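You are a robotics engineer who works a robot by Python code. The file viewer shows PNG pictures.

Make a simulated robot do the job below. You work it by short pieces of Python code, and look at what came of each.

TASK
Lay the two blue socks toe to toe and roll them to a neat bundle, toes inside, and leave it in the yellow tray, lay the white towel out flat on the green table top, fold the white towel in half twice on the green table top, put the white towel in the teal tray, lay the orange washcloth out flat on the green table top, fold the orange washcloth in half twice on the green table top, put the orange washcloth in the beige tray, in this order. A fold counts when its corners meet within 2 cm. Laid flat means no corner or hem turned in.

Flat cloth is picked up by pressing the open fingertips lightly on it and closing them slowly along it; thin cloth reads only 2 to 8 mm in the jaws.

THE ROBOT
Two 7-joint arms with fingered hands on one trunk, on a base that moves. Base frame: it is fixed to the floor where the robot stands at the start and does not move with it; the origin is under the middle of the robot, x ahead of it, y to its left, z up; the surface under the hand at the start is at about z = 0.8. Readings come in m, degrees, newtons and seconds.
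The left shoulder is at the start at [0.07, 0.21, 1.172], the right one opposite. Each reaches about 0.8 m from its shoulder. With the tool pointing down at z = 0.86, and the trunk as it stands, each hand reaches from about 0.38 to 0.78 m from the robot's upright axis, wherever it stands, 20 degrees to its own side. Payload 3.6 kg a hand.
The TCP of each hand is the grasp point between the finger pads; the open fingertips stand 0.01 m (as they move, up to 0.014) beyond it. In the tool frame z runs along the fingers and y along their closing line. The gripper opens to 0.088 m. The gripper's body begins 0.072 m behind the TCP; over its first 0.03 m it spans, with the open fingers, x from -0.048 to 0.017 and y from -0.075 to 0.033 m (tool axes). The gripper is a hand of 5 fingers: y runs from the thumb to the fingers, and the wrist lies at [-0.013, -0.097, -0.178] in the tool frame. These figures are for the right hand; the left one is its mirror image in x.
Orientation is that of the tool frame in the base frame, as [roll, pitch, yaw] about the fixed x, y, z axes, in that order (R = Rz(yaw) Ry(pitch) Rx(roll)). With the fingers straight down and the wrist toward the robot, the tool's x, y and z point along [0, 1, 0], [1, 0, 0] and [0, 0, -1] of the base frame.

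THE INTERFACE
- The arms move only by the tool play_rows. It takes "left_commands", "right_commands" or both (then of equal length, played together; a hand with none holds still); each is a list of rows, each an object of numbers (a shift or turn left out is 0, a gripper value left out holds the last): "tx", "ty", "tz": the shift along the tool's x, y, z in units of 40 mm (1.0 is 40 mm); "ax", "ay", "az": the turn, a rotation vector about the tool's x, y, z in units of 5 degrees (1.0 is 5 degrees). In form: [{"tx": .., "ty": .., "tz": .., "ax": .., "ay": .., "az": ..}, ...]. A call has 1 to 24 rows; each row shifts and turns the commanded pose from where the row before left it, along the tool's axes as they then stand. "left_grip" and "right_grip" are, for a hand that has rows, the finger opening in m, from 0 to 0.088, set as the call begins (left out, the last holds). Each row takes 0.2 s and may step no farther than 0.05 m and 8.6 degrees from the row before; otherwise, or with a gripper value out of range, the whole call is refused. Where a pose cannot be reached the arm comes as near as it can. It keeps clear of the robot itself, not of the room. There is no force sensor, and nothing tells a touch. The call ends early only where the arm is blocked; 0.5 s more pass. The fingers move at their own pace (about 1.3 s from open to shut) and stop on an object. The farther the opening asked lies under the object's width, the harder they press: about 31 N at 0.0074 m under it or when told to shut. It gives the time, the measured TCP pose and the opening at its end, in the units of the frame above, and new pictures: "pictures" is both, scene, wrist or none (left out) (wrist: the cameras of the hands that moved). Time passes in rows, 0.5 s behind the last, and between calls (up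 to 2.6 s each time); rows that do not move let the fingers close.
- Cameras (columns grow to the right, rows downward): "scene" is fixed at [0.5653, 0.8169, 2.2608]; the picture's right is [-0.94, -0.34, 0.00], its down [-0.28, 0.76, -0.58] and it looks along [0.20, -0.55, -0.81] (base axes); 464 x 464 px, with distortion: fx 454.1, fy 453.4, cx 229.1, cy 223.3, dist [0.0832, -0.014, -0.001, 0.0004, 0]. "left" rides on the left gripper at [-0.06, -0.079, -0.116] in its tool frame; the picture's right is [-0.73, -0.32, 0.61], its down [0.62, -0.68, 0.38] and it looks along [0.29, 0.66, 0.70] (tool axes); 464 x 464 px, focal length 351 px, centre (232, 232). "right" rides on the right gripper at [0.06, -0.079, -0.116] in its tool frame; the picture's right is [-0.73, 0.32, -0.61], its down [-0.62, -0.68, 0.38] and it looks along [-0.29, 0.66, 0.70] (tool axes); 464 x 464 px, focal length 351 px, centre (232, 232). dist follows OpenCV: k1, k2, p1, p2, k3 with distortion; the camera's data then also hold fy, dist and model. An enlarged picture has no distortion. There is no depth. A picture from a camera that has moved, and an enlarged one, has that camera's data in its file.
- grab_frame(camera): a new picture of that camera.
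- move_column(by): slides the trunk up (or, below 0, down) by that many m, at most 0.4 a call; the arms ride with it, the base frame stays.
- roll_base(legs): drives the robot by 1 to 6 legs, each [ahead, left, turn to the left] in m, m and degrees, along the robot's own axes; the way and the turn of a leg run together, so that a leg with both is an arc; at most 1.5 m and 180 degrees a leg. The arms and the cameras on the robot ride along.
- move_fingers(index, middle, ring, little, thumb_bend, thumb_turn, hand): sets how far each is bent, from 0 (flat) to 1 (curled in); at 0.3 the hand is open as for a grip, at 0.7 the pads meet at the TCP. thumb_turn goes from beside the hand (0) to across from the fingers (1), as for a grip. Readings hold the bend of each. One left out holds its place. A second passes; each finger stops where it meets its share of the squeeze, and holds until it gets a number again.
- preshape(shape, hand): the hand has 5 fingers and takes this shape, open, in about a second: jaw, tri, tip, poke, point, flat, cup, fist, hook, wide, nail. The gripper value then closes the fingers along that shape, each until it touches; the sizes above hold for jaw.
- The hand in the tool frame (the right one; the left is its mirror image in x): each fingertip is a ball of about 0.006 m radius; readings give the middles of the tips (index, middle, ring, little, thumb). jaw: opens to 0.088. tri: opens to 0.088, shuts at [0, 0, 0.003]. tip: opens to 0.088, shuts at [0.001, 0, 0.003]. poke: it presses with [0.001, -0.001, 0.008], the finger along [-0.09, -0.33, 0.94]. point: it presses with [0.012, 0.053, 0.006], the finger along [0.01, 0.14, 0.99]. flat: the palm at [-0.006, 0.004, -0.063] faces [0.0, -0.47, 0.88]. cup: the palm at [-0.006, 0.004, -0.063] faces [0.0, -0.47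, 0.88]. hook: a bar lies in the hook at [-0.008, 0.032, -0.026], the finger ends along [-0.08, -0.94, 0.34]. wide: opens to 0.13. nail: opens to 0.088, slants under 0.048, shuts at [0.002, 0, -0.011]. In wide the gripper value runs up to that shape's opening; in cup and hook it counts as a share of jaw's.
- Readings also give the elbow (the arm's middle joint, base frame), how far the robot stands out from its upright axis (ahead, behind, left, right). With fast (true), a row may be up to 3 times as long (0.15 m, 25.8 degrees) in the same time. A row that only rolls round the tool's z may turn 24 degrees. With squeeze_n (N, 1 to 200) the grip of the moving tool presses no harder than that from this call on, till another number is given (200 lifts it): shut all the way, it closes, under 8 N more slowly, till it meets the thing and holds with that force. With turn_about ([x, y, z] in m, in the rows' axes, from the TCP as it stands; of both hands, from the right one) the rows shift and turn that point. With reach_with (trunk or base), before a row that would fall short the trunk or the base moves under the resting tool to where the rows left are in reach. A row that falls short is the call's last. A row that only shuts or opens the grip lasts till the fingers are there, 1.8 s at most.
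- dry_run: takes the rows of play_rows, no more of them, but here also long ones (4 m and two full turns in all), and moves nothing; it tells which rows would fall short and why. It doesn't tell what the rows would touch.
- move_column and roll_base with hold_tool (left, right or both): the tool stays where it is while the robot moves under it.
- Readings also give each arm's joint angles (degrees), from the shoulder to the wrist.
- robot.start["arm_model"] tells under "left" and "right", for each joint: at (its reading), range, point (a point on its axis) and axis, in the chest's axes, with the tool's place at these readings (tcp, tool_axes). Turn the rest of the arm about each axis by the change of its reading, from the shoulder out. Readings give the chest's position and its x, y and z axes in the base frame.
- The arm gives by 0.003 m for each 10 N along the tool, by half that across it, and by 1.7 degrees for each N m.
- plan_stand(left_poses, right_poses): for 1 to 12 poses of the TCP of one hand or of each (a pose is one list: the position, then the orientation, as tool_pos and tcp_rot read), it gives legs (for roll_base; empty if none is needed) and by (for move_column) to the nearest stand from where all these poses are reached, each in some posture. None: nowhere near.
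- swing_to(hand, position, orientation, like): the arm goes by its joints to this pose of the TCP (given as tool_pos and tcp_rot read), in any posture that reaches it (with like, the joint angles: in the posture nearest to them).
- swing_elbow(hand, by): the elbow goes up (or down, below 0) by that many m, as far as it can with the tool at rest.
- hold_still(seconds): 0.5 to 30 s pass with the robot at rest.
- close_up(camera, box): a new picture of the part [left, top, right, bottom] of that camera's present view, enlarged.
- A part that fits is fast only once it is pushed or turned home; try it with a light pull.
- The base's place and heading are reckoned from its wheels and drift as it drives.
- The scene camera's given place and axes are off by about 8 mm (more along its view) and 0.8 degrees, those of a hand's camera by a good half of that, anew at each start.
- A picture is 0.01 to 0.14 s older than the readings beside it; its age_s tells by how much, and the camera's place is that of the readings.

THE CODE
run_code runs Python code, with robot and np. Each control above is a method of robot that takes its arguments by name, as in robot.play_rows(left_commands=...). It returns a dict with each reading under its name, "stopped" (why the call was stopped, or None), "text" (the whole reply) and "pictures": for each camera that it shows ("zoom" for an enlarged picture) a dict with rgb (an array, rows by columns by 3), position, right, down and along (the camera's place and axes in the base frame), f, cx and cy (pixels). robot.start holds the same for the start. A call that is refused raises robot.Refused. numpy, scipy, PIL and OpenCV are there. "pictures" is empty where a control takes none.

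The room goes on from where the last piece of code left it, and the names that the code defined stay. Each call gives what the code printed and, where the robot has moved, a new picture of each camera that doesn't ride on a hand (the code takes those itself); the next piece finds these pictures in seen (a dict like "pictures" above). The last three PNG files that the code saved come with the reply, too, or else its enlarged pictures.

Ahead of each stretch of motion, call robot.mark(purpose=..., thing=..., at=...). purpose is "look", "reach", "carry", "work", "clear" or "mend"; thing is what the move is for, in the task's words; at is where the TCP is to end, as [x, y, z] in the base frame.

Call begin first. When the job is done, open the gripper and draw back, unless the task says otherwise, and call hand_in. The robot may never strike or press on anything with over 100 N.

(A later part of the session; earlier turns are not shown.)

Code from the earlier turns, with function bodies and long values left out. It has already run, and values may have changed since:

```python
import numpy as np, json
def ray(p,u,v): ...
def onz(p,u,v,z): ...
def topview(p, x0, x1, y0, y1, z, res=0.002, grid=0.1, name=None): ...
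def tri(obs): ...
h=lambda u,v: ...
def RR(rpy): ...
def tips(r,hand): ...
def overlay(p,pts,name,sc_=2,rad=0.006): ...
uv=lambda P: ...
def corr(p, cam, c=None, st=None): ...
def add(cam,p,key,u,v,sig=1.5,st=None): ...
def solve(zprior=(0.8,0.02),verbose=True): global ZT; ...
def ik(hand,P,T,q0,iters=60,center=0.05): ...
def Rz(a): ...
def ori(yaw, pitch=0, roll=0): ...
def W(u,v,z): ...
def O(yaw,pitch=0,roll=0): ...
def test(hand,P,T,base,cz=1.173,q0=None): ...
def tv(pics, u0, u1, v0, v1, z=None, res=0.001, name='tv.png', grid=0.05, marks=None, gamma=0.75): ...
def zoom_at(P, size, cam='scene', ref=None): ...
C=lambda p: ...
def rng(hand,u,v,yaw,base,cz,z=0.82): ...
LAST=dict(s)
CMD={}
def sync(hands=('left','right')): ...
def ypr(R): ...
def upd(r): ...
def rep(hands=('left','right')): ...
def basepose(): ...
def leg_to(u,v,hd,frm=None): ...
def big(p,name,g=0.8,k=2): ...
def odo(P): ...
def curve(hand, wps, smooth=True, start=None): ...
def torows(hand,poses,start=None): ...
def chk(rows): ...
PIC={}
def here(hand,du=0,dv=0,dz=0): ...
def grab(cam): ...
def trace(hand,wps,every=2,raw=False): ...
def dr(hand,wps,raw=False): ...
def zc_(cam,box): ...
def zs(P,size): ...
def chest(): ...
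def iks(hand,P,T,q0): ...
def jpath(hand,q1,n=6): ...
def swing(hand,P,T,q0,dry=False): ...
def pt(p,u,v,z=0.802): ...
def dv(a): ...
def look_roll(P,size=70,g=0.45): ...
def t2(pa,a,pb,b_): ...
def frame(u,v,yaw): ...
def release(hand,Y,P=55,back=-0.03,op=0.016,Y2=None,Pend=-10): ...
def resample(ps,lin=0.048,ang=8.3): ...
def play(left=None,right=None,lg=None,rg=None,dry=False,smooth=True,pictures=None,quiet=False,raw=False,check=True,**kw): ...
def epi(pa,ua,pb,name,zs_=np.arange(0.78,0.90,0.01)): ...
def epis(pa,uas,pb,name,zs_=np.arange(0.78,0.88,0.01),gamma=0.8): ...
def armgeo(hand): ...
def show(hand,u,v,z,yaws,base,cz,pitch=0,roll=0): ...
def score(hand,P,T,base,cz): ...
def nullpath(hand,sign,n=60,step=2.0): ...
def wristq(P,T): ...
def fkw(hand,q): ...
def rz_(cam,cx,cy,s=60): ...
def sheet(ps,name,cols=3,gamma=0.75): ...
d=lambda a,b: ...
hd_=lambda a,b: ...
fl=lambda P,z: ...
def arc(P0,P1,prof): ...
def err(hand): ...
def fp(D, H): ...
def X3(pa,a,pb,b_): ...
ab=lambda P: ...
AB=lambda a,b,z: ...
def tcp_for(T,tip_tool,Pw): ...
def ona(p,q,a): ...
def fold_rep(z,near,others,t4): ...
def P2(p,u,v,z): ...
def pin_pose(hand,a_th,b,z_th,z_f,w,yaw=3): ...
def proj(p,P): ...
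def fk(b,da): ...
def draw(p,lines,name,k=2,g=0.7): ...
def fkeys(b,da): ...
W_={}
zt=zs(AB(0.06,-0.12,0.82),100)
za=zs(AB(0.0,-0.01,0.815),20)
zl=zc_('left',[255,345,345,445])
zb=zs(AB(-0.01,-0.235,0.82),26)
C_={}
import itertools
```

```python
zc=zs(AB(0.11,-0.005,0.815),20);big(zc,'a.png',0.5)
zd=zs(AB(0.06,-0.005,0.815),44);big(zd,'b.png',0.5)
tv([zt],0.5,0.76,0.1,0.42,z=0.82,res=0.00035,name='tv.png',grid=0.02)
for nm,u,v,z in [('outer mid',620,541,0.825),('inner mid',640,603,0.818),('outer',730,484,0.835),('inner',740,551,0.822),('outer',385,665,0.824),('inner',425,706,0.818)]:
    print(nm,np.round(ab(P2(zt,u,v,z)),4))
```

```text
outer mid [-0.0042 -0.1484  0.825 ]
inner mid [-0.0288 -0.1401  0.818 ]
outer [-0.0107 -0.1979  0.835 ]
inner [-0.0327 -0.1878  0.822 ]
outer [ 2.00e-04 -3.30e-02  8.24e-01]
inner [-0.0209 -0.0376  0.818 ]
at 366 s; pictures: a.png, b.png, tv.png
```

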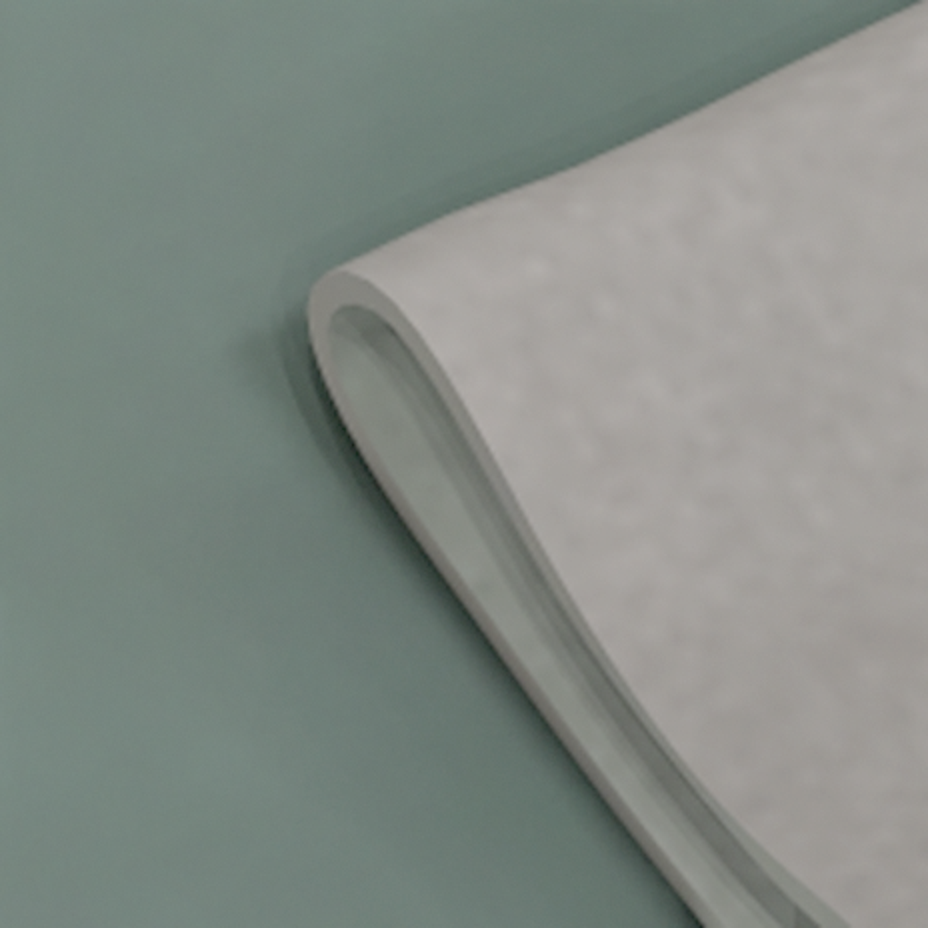

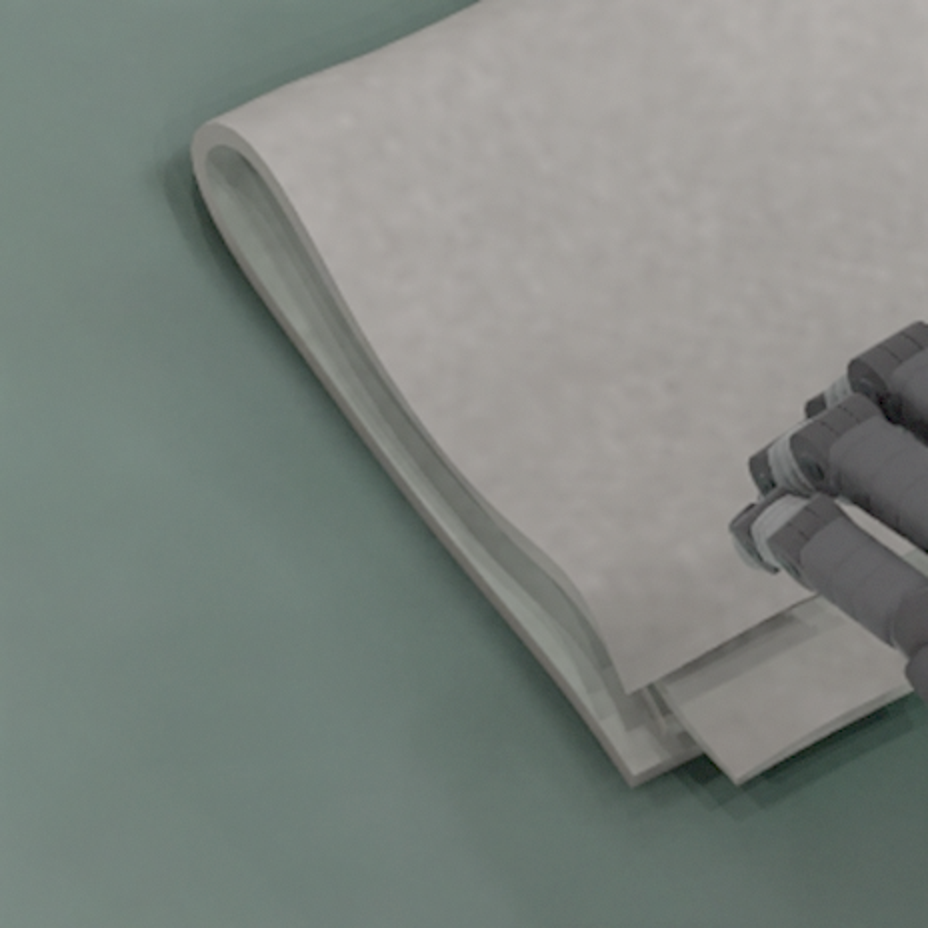

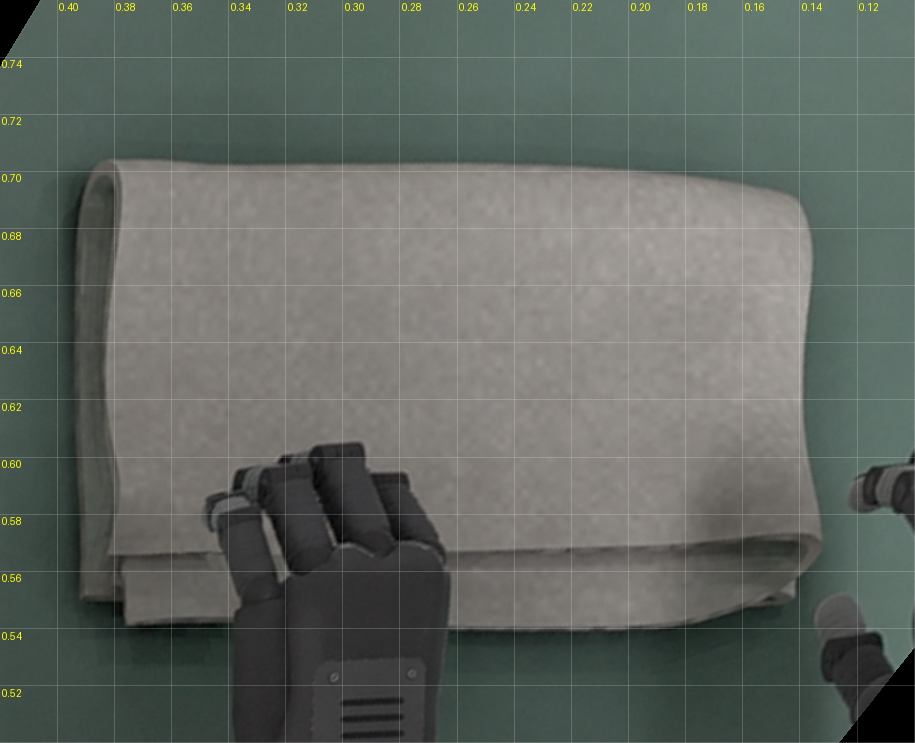

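```python
def edge3(pa,pts_a,pb,poly_b,zr=(0.80,0.87)):
    # 3D points of an edge: rays of pa (928 px) crossed with a polyline in pb (928 px)
    B=np.array([h(*q) for q in poly_b],float);out=[]
    for qa in pts_a:
        best=(9e9,None)
        for z in np.arange(zr[0],zr[1],0.0002):
            X=onz(pa,*h(*qa),z);q=proj(pb,X)[0]
            for i in range(len(B)-1):
                e_=B[i+1]-B[i];t=np.clip((q-B[i])@e_/(e_@e_),0,1);dd=np.linalg.norm(B[i]+t*e_-q)
                if dd<best[0]:best=(dd,X)
        out.append((best[1],best[0]))
    return out
inner=[(356,742),(430,704),(600,625),(690,582),(750,548),(790,508),(810,470)]
outer=[(308,703),(385,665),(560,577),(700,500),(770,458),(800,442)]
for nm,pa,pts,pl_ in[('Lin',PIC['left'],[(660,797),(720,772),(800,728),(900,680)],inner),('Lout',PIC['left'],[(610,743),(700,690),(800,630),(900,568)],outer),
   ('Rin',PIC['right'],[(30,700),(150,770),(230,797),(290,803),(340,785)],inner),('Rout',PIC['right'],[(30,590),(150,675),(230,712),(300,716)],outer)]:
    print(nm,[(ab(X),round(e,1)) for X,e in edge3(pa,pts,zt,pl_)])
b_=tuple(basepose())
for a_,z_,p_ in[(0.0,0.823,-14),(0.018,0.83,10),(0.10,0.92,-15),(0.10,0.99,-45),(0.03,1.09,-80),(0.12,1.03,-80),(0.21,0.94,-65)]:
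    print(a_,z_,p_,[(int(s[0]),round(float(s[1]),3),s[2]) for s in [score(hd,AB(a_,b,z_),O(3,p_),b_,1.258) for hd,b in(('left',-0.032),('right',-0.212))]])
```

```text
Lin [((-0.0183, -0.0256, 0.8132), np.float64(0.1)), ((-0.0182, -0.0406, 0.8108), np.float64(0.1)), ((-0.0203, -0.0616, 0.8114), np.float64(0.1)), ((-0.0217, -0.0841, 0.8102), np.float64(0.1))]
Lout [((0.0036, -0.016, 0.8192), np.float64(0.2)), ((0.0017, -0.0448, 0.819), np.float64(0.1)), ((0.0004, -0.0736, 0.8188), np.float64(0.0)), ((-0.0012, -0.0997, 0.8192), np.float64(0.0))]
Rin [((-0.0292, -0.1628, 0.8124), np.float64(0.1)), ((-0.0301, -0.1921, 0.813), np.float64(0.1)), ((-0.0274, -0.2113, 0.8152), np.float64(0.0)), ((-0.0235, -0.2254, 0.819), np.float64(0.1)), ((-0.0197, -0.234, 0.8274), np.float64(0.1))]
Rout [((-0.002, -0.1473, 0.8174), np.float64(0.1)), ((-0.0017, -0.1825, 0.8152), np.float64(0.1)), ((-0.0032, -0.2045, 0.819), np.float64(0.1)), ((-0.008, -0.2182, 0.8308), np.float64(0.1))]
0.0 0.823 -14 [(54, 0.356, array([0.193, 0.53 , 0.965])), (53, 0.354, array([ 0.217, -0.044,  0.967]))]
0.018 0.83 10 [(49, 0.376, array([0.535, 0.541, 1.25 ])), (49, 0.374, array([ 0.562, -0.028,  1.25 ]))]
0.1 0.92 -15 [(65, 0.355, array([0.53 , 0.552, 1.287])), (64, 0.353, array([ 0.559, -0.038,  1.287]))]
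0.1 0.99 -45 [(43, 0.326, array([0.235, 0.506, 0.956])), (42, 0.324, array([ 0.257, -0.017,  0.957]))]
0.03 1.09 -80 [(45, 0.301, array([0.187, 0.544, 0.97 ])), (43, 0.299, array([ 0.211, -0.059,  0.972]))]
0.12 1.03 -80 [(39, 0.398, array([0.236, 0.499, 0.955])), (38, 0.396, array([ 0.258, -0.01 ,  0.956]))]
0.21 0.94 -65 [(30, 0.477, array([0.301, 0.471, 0.958])), (29, 0.476, array([0.322, 0.024, 0.959]))]
at 366 s; pictures: none, as the robot has not moved
```

```python
def pose2(hand,th,fi,b,yaw=3):
    # th, fi = (a,z) of thumb tip and finger tip centres; returns TCP pose and opening
    dx,dz=fi[0]-th[0],fi[1]-th[1];D_=np.hypot(dx,dz);p_=-np.degrees(np.arctan2(dz,dx))
    T_=O(yaw,p_);mid=AB((th[0]+fi[0])/2,b,(th[1]+fi[1])/2)
    return mid-T_[:,2]*0.003,T_,D_-0.0124,p_
bl,br=-0.028,-0.208
PL,TL,wL,p_=pose2('left',(-0.0275,0.8062),(0.0275,0.8262),bl);PR,TR_,wR,p_=pose2('right',(-0.038,0.8062),(0.017,0.8262),br)
print(wL,p_,ab(PL),ab(PR))
eL,eR=err('left'),err('right');eL[2]=0;eR[2]=0
wl=[(4,PL+W(-0.004,0,0.028),O(3,-24)),(3,PL+W(-0.002,0,0.006),TL),(2,PL,TL),(1,PL,TL)]
wr=[(4,PR+W(-0.004,0,0.032),O(3,-24)),(3,PR+W(-0.002,0,0.007),TR_),(2,PR,TR_),(1,PR,TR_)]
trace('left',wl);trace('right',wr)
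play(left=wl,right=wr,dry=True)
```

```text
0.04612349955359813 -19.983106521899995 (-0.001, -0.028, 0.819) (-0.0115, -0.208, 0.819)
2 [-13.  29. -50. 122. -59. -58.  76.] 0.0 0.0 elb [0.189 0.582 0.982] wr [0.369 0.353 0.958]
4 [-13.  25. -43. 122. -43. -58.  62.] 0.0 0.0 elb [0.191 0.563 0.974] wr [0.398 0.356 0.97 ]
6 [-15.  22. -40. 119. -40. -56.  59.] 0.0 0.0 elb [0.185 0.549 0.97 ] wr [0.405 0.356 0.961]
8 [-15.  20. -38. 118. -39. -54.  56.] 0.0 0.0 elb [0.182 0.54  0.968] wr [0.41  0.356 0.955]
10 [-16.  19. -37. 117. -39. -53.  55.] 0.0 0.0 elb [0.179 0.535 0.967] wr [0.411 0.356 0.953]
2 [-15.  30. -49. 124. -60. -58.  76.] 0.0 0.0 elb [ 0.215 -0.101  0.986] wr [0.37  0.146 0.962]
4 [-15.  25. -43. 123. -44. -58.  62.] 0.0 0.0 elb [ 0.214 -0.077  0.975] wr [0.398 0.15  0.974]
6 [-17.  22. -40. 121. -42. -56.  59.] 0.0 0.0 elb [ 0.207 -0.064  0.972] wr [0.405 0.151 0.963]
8 [-17.  20. -38. 119. -40. -54.  57.] 0.0 0.0 elb [ 0.204 -0.056  0.97 ] wr [0.41  0.151 0.955]
10 [-18.  19. -37. 118. -40. -53.  56.] 0.0 0.0 elb [ 0.2   -0.052  0.969] wr [0.411 0.151 0.953]
10 rows: every row is in reach
at 366 s; pictures: scene
```

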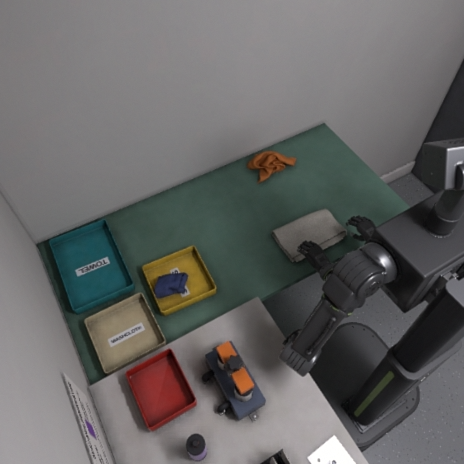

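```python
def seq(b,da):
    return [(2,AB(da,b,0.819),O(3,-20)),(2,AB(0.018+da,b,0.83),O(3,10)),(2,AB(0.04+da,b,0.86),O(3,-5)),(2,AB(0.085+da,b,0.905),O(3,-25)),(2,AB(0.10+da,b,0.975),O(3,-50)),(2,AB(0.055+da,b,1.04),O(3,-72)),(2,AB(0.02+da,b,1.085),O(3,-80)),
            (2,AB(0.13+da,b,1.04),O(3,-80)),(2,AB(0.23+da,b,0.94),O(3,-65)),(2,AB(0.16+da,b,0.89),O(3,-50)),(2,AB(0.05+da,b,0.85),O(3,-48))]
print(dr('left',seq(bl,0)));print(dr('right',seq(br,-0.01)))
trace('left',seq(bl,0),every=1)
```

```text
every row is in reach
every row is in reach
1 [ -9.  31. -54. 118. -58. -60.  81.] 0.0 0.0 elb [0.207 0.591 0.983] wr [0.373 0.353 0.938]
2 [ -7.  28. -48. 117. -38. -61.  67.] 0.0 0.0 elb [0.22  0.577 0.975] wr [0.411 0.356 0.953]
3 [ -2.  23. -41. 118. -16. -72.  49.] 0.0 0.0 elb [0.246 0.557 0.967] wr [0.461 0.359 0.991]
4 [ 40.  38. -80. 114.  20. -79.  78.] 0.0 0.0 elb [0.404 0.629 1.062] wr [0.517 0.362 1.022]
5 [ 44.  39. -86. 117.  12. -79.  85.] 0.0 0.0 elb [0.413 0.635 1.076] wr [0.502 0.361 1.024]
6 [ 45.  40. -88. 120.   5. -80.  88.] 0.0 0.0 elb [0.414 0.638 1.079] wr [0.491 0.361 1.029]
7 [ 41.  40. -84. 120.  -8. -80.  87.] 0.0 0.0 elb [0.4   0.637 1.066] wr [0.487 0.36  1.027]
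8 [ 31.  38. -74. 120. -20. -77.  82.] 0.0 0.0 elb [0.374 0.631 1.042] wr [0.485 0.36  1.025]
9 [ 20.  36. -63. 121. -38. -71.  78.] 0.0 0.0 elb [0.335 0.618 1.013] wr [0.473 0.36  1.02 ]
10 [ 12.  33. -56. 121. -54. -63.  79.] 0.0 0.0 elb [0.305 0.604 0.995] wr [0.465 0.359 1.015]
11 [  4.  31. -52. 124. -71. -59.  83.] 0.0 0.0 elb [0.273 0.595 0.985] wr [0.443 0.358 1.011]
12 [ -2.  30. -50. 125. -89. -57.  91.] 0.0 0.0 elb [0.244 0.59  0.981] wr [0.419 0.357 1.003]
13 [ -6.  30. -49. 130. -94. -55.  90.] 0.0 0.0 elb [0.226 0.588 0.98 ] wr [0.4   0.356 1.018]
14 [  -8.   30.  -49.  132. -101.  -55.   92.] 0.0 0.0 elb [0.216 0.586 0.98 ] wr [0.391 0.355 1.02 ]
15 [ -3.  27. -46. 124. -99. -52.  96.] 0.0 0.0 elb [0.241 0.576 0.974] wr [0.433 0.358 1.006]
16 [  6.  24. -45. 109. -99. -50. 106.] 0.0 0.0 elb [0.287 0.561 0.972] wr [0.501 0.361 0.975]
17 [ 13.  19. -44.  94. -94. -46. 109.] 0.0 0.0 elb [0.326 0.542 0.974] wr [0.557 0.364 0.952]
18 [ 18.  16. -44.  82. -90. -42. 111.] 0.0 0.0 elb [0.351 0.526 0.979] wr [0.591 0.366 0.927]
19 [ 13.  16. -42.  87. -80. -40. 101.] 0.0 0.0 elb [0.327 0.526 0.97 ] wr [0.567 0.365 0.926]
20 [  5.  17. -40.  96. -70. -40.  88.] 0.0 0.0 elb [0.288 0.531 0.963] wr [0.525 0.363 0.93 ]
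21 [ -2.  19. -41. 100. -75. -42.  92.] 0.0 0.0 elb [0.249 0.538 0.961] wr [0.476 0.36  0.912]
22 [-10.  22. -43. 104. -83. -46.  96.] 0.0 0.0 elb [0.205 0.548 0.966] wr [0.416 0.357 0.897]
at 366 s; pictures: scene
```

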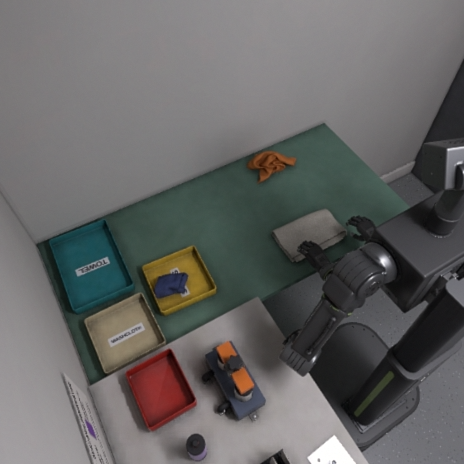

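```python
robot.mark(purpose="mend",thing="white towel",at=[float(x) for x in PL])
r=play(left=wl,right=wr,lg=0.046,rg=0.046,pictures='wrist')
for hd in('left','right'): print(hd,[ab(t) for t in tips(LAST,hd)])
big(PIC['left'],'l.png',0.6);big(PIC['right'],'r.png',0.6)
```

```text
t 367.9 stopped None base [0.184 0.24  3.   ] chest z 1.2574
  left [0.5612 0.3536 0.8204] [  2.9 -20.3   0. ] err mm [-1.6  1.9  1.4] w 0.0453 q [0, 33, -58, 118, -38, -66, 75] elb [0.251 0.601 0.987] bend [0.49, 0.49, 0.5, 0.49, 0.5, 1.0] tipz [0.8279 0.8279 0.831  0.8409 0.8081]
  right [0.5618 0.173  0.82  ] [  2.8 -20.1   0.2] err mm [-0.2  1.6  1. ] w 0.0452 q [-2, 32, -57, 118, -39, -66, 74] elb [ 0.277 -0.109  0.984] bend [0.49, 0.49, 0.49, 0.49, 0.5, 1.0] tipz [0.8275 0.827  0.8302 0.84   0.8078]
left [(0.0259, -0.0311, 0.8279), (0.0259, -0.0169, 0.8279), (0.025, -0.0028, 0.831), (0.0236, 0.0099, 0.8409), (-0.03, -0.025, 0.8081)]
right [(0.0165, -0.201, 0.8275), (0.0161, -0.2161, 0.827), (0.0153, -0.2298, 0.8302), (0.0141, -0.2428, 0.84), (-0.0391, -0.2065, 0.8078)]
at 368 s; pictures: scene, l.png, r.png
```

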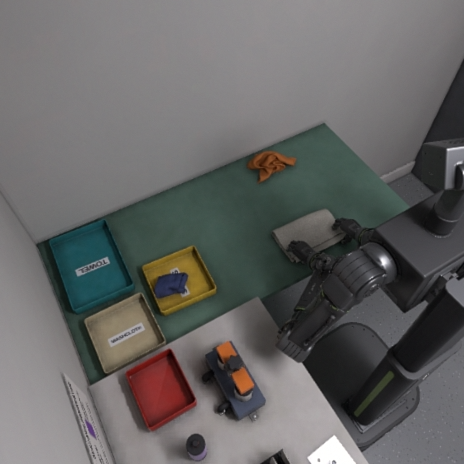

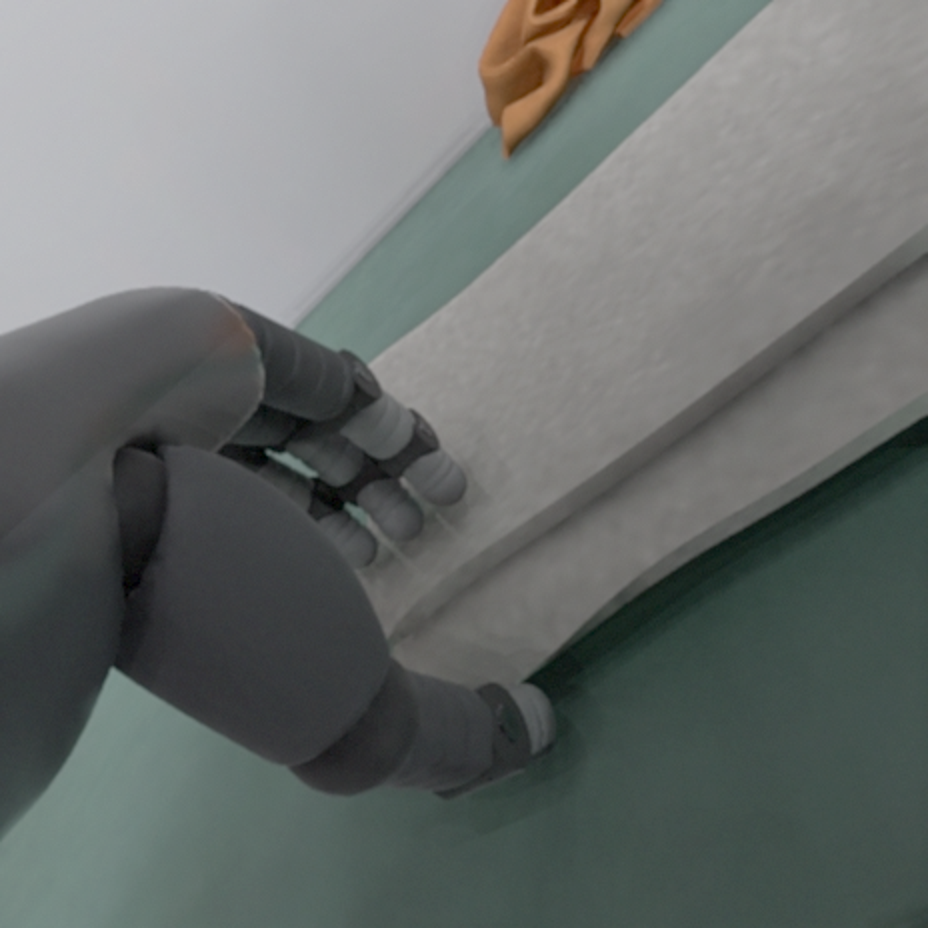

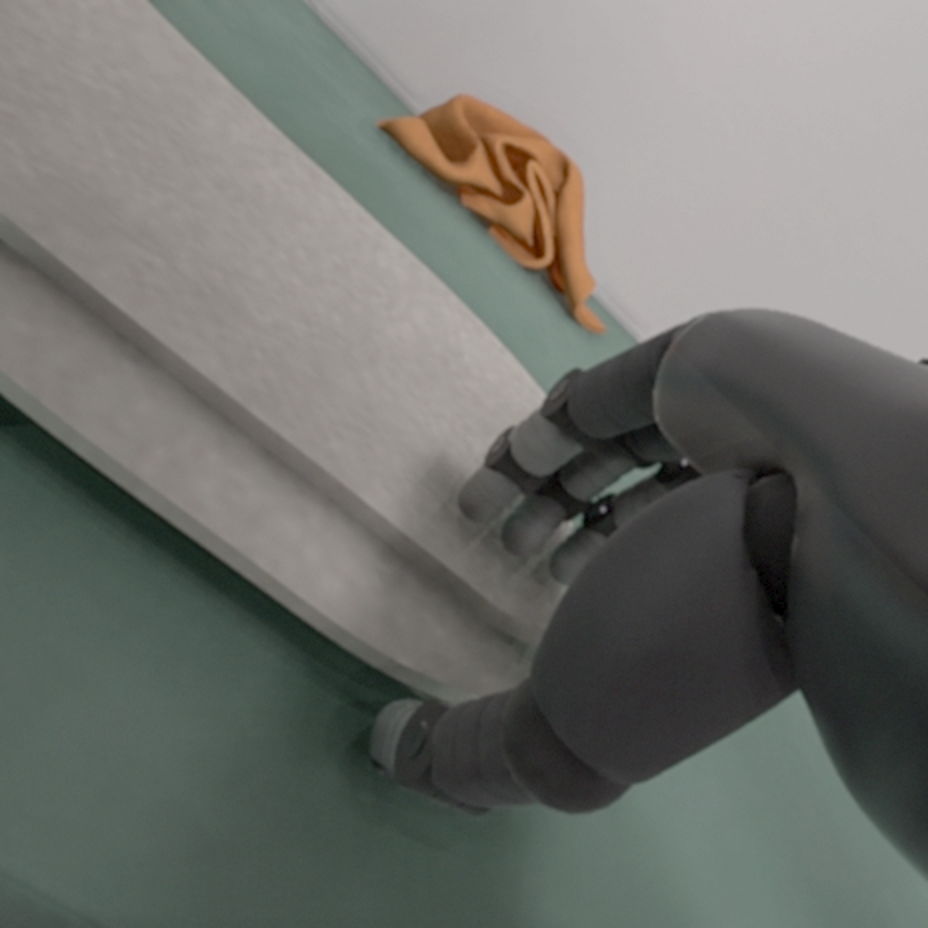

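```python
zl=zc_('left',[190,260,330,400]);zr=zc_('right',[140,270,280,410]);za=zs(AB(-0.005,-0.01,0.815),24);zb=zs(AB(-0.02,-0.2,0.815),30)
sheet([zl,zr,za,zb],'z.png',cols=2,gamma=0.5)
big(zl,'a.png',0.5)
```

```text
at 368 s; pictures: z.png, a.png
```

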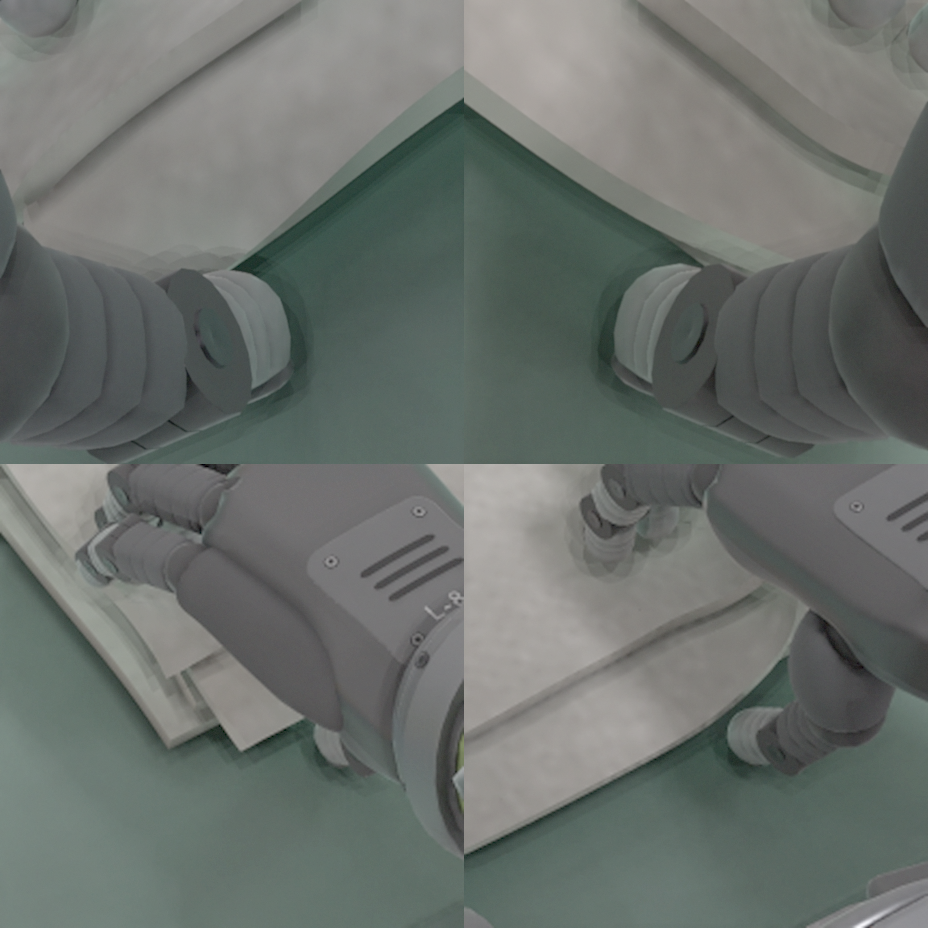

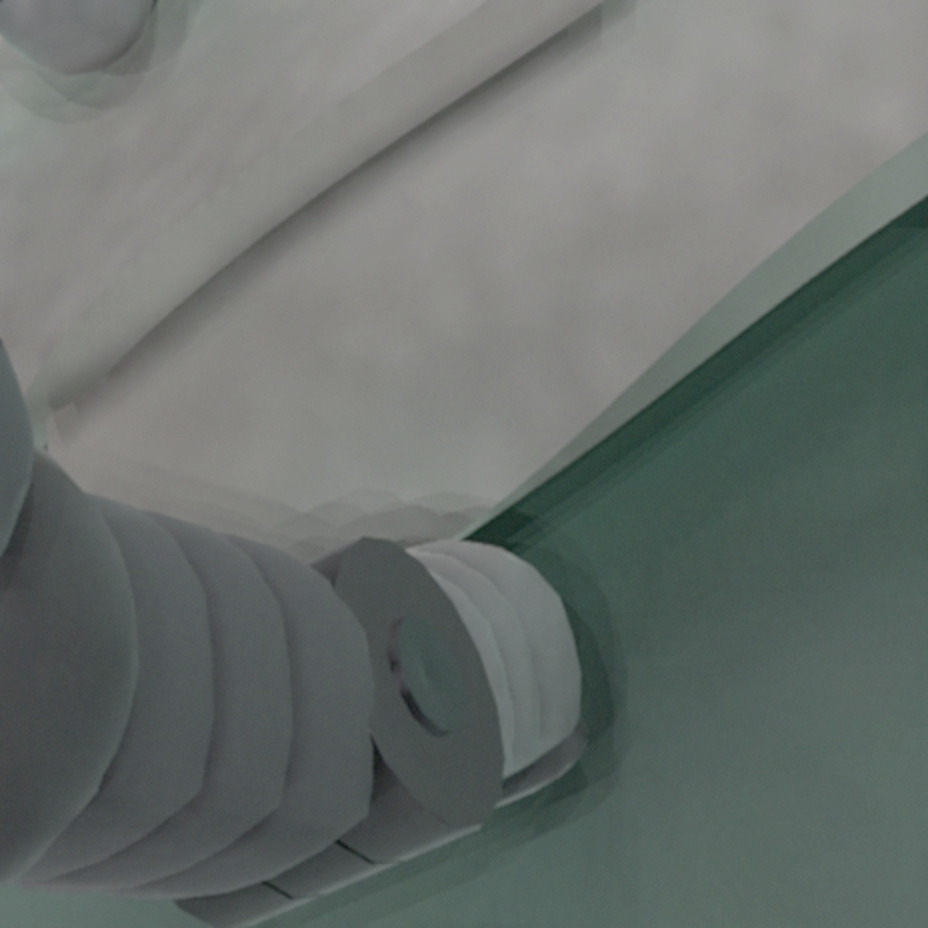

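```python
def poseT(th,zf,D_,b,yaw=3):
    dz=zf-th[1];dx=np.sqrt(D_**2-dz**2)
    P_,T_,w_,p_=pose2(None,th,(th[0]+dx,zf),b,yaw);return P_,T_
DL=0.0593;oL=(0.0015,-0.0012)
kl=[((-0.027,0.8058),0.8305),((-0.0195,0.807),0.831),((-0.015,0.8125),0.831),((-0.011,0.8185),0.831),((-0.0065,0.820),0.831)]
wl=[(1 if i else 2,*poseT((t_[0]+oL[0],t_[1]+oL[1]),zf+oL[1],DL,bl)) for i,(t_,zf) in enumerate(kl)]
DR=0.0474
kr=[((-0.0275,0.8075),0.8265),((-0.0275,0.810),0.8265),((-0.0285,0.816),0.8265),((-0.0295,0.8205),0.8265),((-0.0295,0.8215),0.8265)]
wr=[(1 if i else 2,*poseT((t_[0],t_[1]-0.001),zf-0.001,DR,br)) for i,(t_,zf) in enumerate(kr)]
r=play(left=wl,right=wr,rg=0.035,pictures='wrist')
for hd in('left','right'): print(hd,[ab(t) for t in tips(LAST,hd)])
zl=zc_('left',[170,220,350,400]);zr=zc_('right',[130,220,310,400]);za=zs(AB(-0.005,-0.01,0.815),24);zb=zs(AB(-0.02,-0.2,0.815),30)
sheet([zl,zr,za,zb],'z.png',cols=2,gamma=0.5)
```

```text
t 369.7 stopped None base [0.184 0.24  3.   ] chest z 1.2573
  left [0.5863 0.3541 0.8282] [  2.7 -11.    0.1] err mm [-1.   1.1  1. ] w 0.0305 q [6, 31, -54, 118, -19, -71, 64] elb [0.282 0.596 0.985] bend [0.57, 0.55, 0.59, 0.59, 0.57, 1.0] tipz [0.8291 0.8291 0.8321 0.8421 0.8226]
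  right [0.5676 0.1739 0.8272] [ 3.1 -6.2 -0.1] err mm [0.3 2.2 1.2] w 0.0207 q [3, 30, -53, 121, -17, -75, 61] elb [ 0.306 -0.1    0.984] bend [0.61, 0.6, 0.64, 0.65, 0.61, 1.0] tipz [0.8255 0.8265 0.8267 0.8381 0.8237]
left [(0.0437, -0.031, 0.8291), (0.0456, -0.0176, 0.8291), (0.0413, -0.0042, 0.8321), (0.0405, 0.0092, 0.8421), (0.0037, -0.0274, 0.8226)]
right [(0.0109, -0.201, 0.8255), (0.0115, -0.2151, 0.8265), (0.0057, -0.2284, 0.8267), (0.0063, -0.2421, 0.8381), (-0.0209, -0.2056, 0.8237)]
at 370 s; pictures: scene, z.png
```

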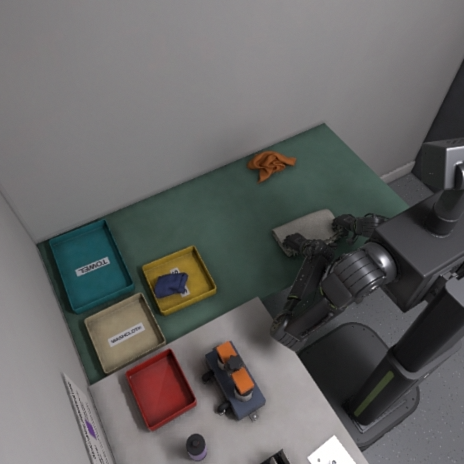

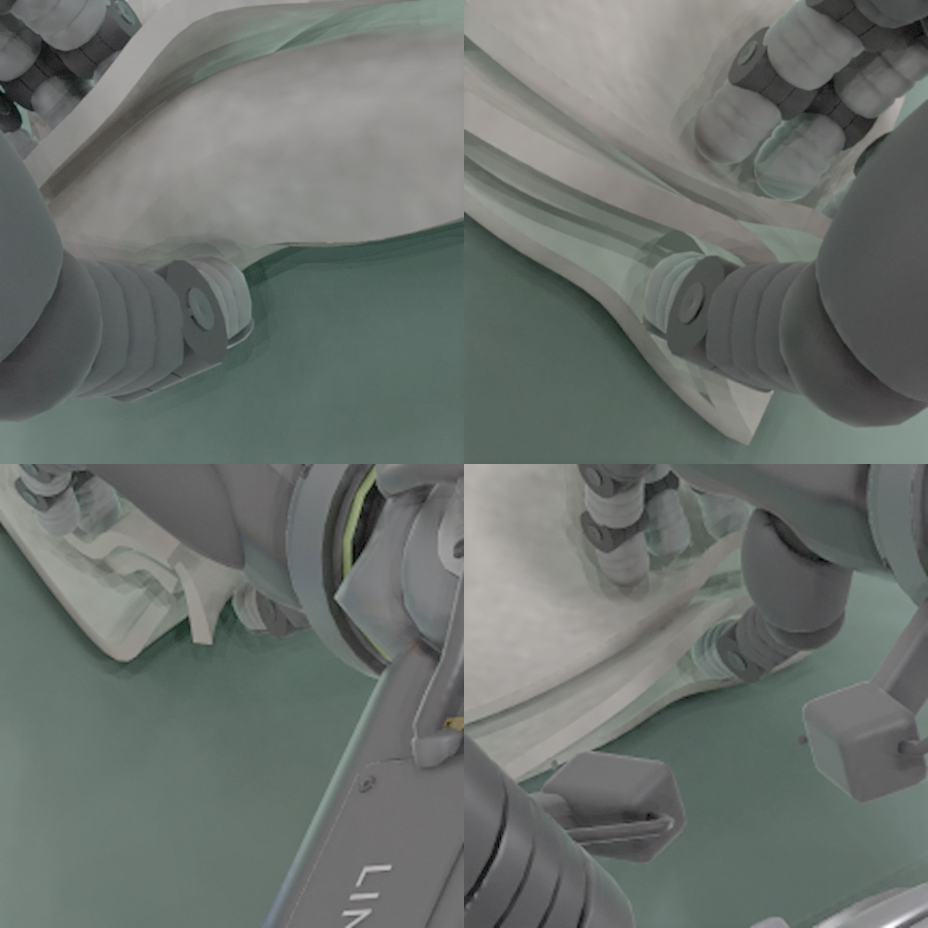

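```python
big(PIC['left'],'l.png',0.55);big(PIC['right'],'r.png',0.55)
za=zs(AB(0.015,-0.01,0.815),24);big(za,'a.png',0.5)
print(r['text'])
```

```text
time: 369.7
left_tool_pos: [0.6768, -0.1056, 0.8282]
left_tcp_rot: [169.0, -0.1, 52.7]
left_width: 0.0305
left_shape: jaw
left_bend: [0.57, 0.55, 0.59, 0.59, 0.57, 1.0]
left_fingertips: [[-0.004, 0.0208, 0.0031], [0.0094, 0.0226, 0.0035], [0.0228, 0.0189, -0.0003], [0.0362, 0.0199, -0.0102], [-0.0007, -0.0197, 0.0019]]
left_joint angles: [6.2, 31.3, -53.9, 117.8, -19.2, -70.8, 64.3]
left_elbow: [0.5995, 0.275, 0.9849]
right_tool_pos: [0.5466, -0.2316, 0.8272]
right_tcp_rot: [173.8, 0.1, 53.1]
right_width: 0.0207
right_shape: jaw
right_bend: [0.61, 0.6, 0.64, 0.65, 0.61, 1.0]
right_fingertips: [[0.0048, 0.0164, 0.0035], [-0.0093, 0.0171, 0.0026], [-0.0226, 0.0114, 0.0018], [-0.0363, 0.0132, -0.0095], [0.0002, -0.0154, 0.0018]]
right_joint angles: [3.1, 30.3, -52.8, 121.0, -17.0, -75.0, 61.4]
right_elbow: [0.1704, -0.2733, 0.9837]
left joints allow a turn about the tool's z of: [300.0, -40.0]
right joints allow a turn about the tool's z of: [40.0, -300.0]
trunk travel left (down, up): [-0.794, 0.146]
robot x, y, heading: [0.2958, 0.0656, -37.0]
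stands out: [0.455, 0.267, 0.423, 0.418]
chest position: [0.2965, 0.0643, 1.2573]
chest axes: [[0.7982, -0.6024, -0.0013], [0.6024, 0.7982, 0.0], [0.001, -0.0008, 1.0]]
at 370 s; pictures: l.png, r.png, a.png
```

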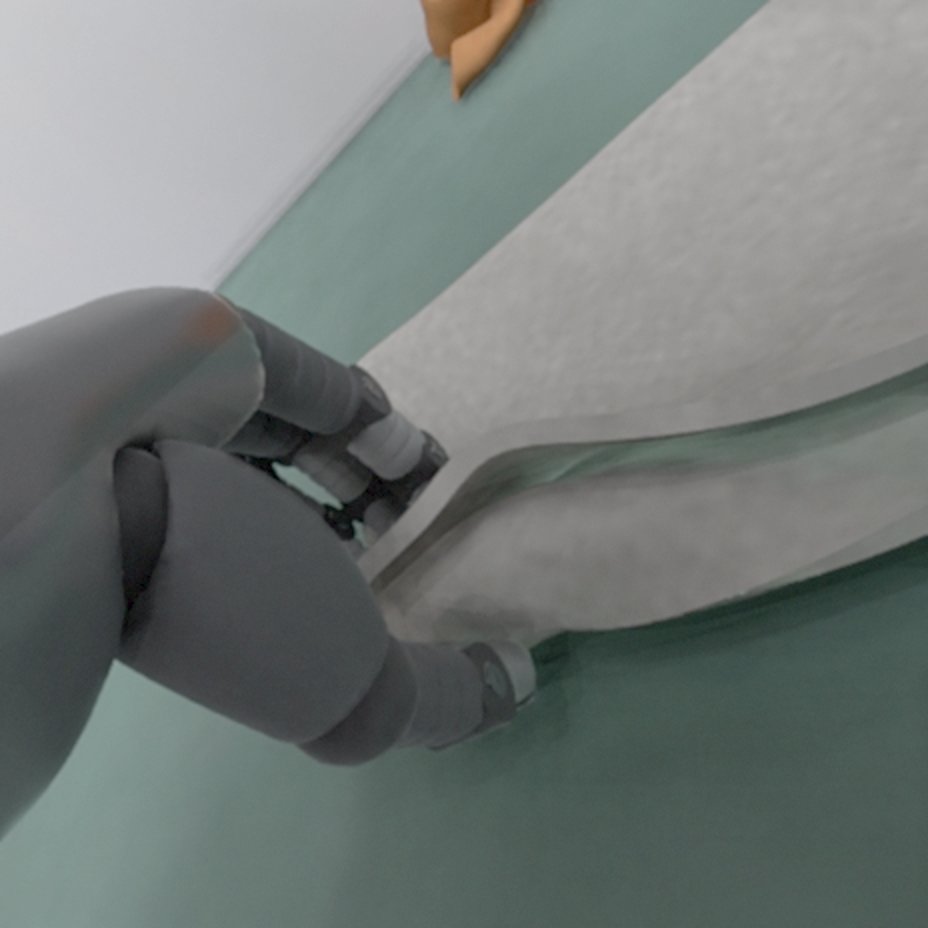

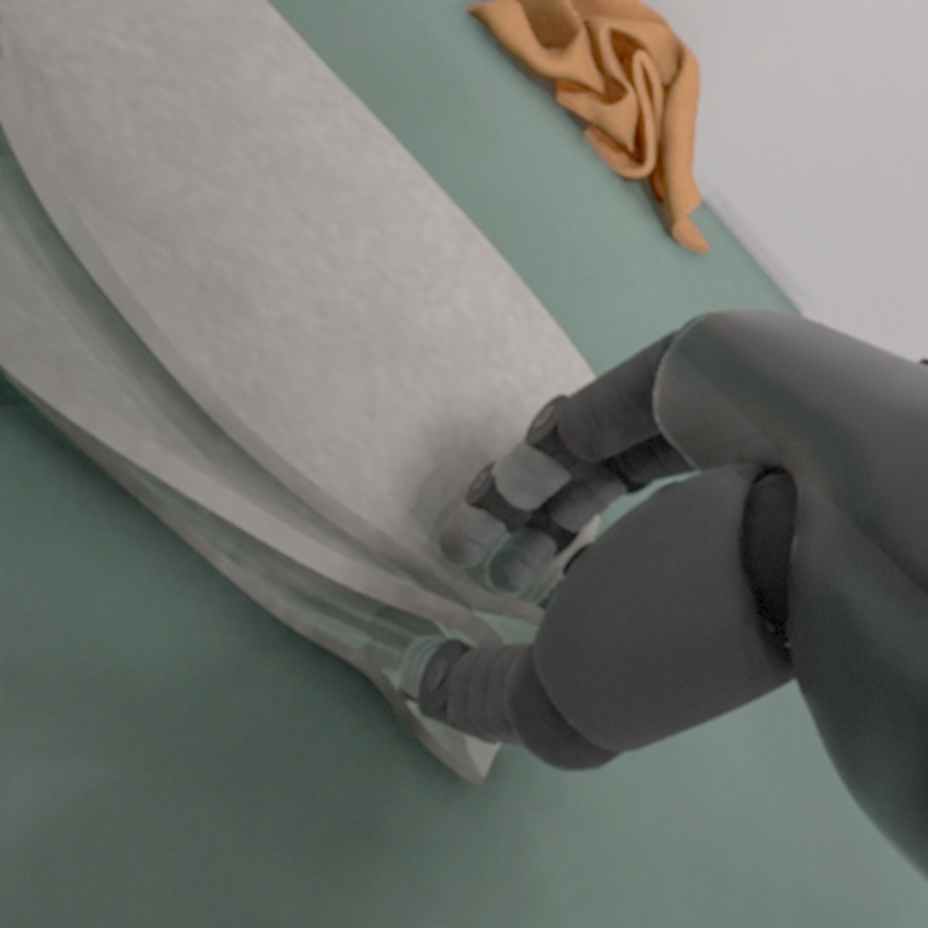

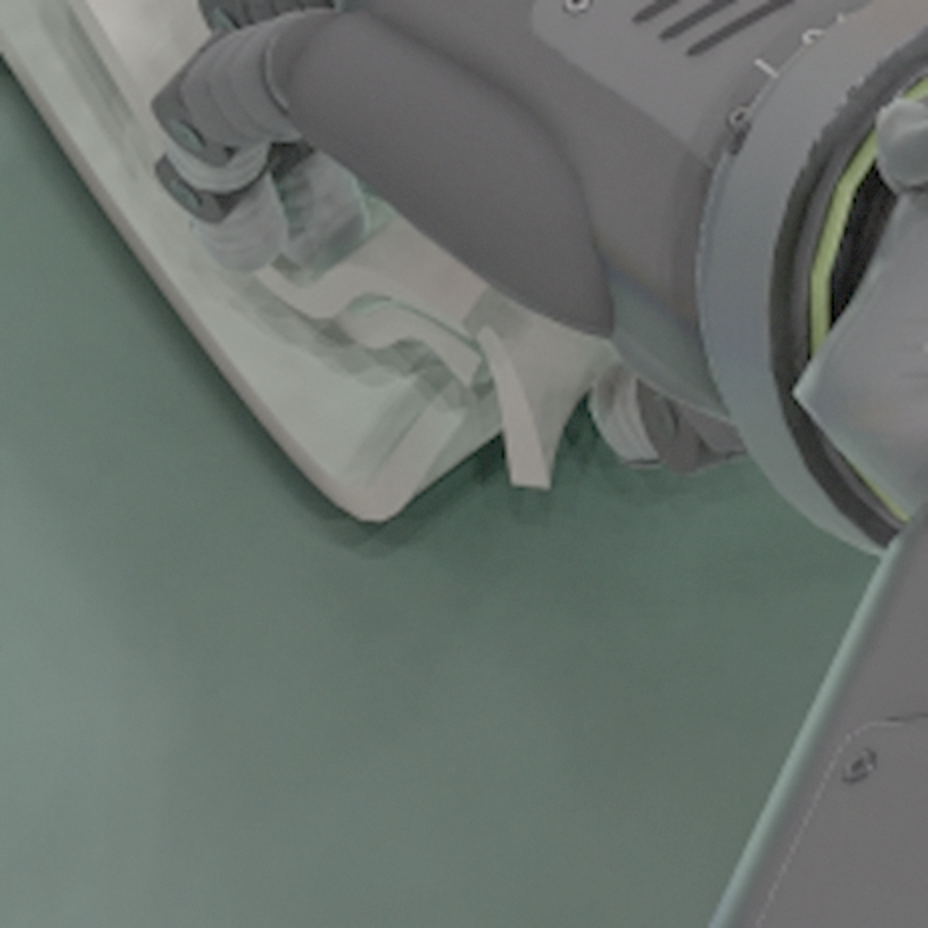

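```python
def about(hand,Pw,T_new,shift=(0,0,0)):
    P_,T_=CMD[hand];loc=T_.T@(Pw-err(hand)-P_)
    return Pw-err(hand)+W(*shift)-T_new@loc,T_new
fL=tips(LAST,'left')[:2].mean(0);fR=tips(LAST,'right')[:2].mean(0)
wl=[(4,*about('left',fL,O(3,12),(0,0,0.002)))];wr=[(4,*about('right',fR,O(3,5),(0.002,0,0.002)))]
r=play(left=wl,right=wr,pictures='wrist')
for hd in('left','right'): print(hd,[ab(t) for t in tips(LAST,hd)])
big(PIC['left'],'l.png',0.55);big(PIC['right'],'r.png',0.55)
za=zs(AB(0.015,-0.01,0.815),24);big(za,'a.png',0.5)
```

```text
t 372.6 stopped None base [0.184 0.24  3.   ] chest z 1.2573
  left [0.5878 0.3537 0.8386] [ 2.6 11.9  0. ] err mm [-0.9  0.5  0.8] w 0.025 q [73, 35, -116, 114, 33, -67, 101] elb [0.488 0.621 1.172] bend [0.59, 0.59, 0.64, 0.64, 0.58, 1.0] tipz [0.8323 0.832  0.8356 0.8452 0.8408]
  right [0.5694 0.1733 0.8298] [2.8 5.  0.2] err mm [-0.4  1.5 -1.4] w 0.0186 q [-7, 10, -30, 120, -11, -81, 31] elb [ 0.254 -0.009  0.953] bend [0.62, 0.61, 0.66, 0.66, 0.62, 1.0] tipz [0.8248 0.8245 0.8287 0.8391 0.8293]
left [(0.0413, -0.0324, 0.8323), (0.0408, -0.0188, 0.832), (0.0367, -0.004, 0.8356), (0.0409, 0.0091, 0.8452), (0.0044, -0.028, 0.8408)]
right [(0.0104, -0.202, 0.8248), (0.0118, -0.2155, 0.8245), (0.0062, -0.2295, 0.8287), (0.0087, -0.2427, 0.8391), (-0.0195, -0.2063, 0.8293)]
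at 373 s; pictures: scene, l.png, r.png, a.png
```

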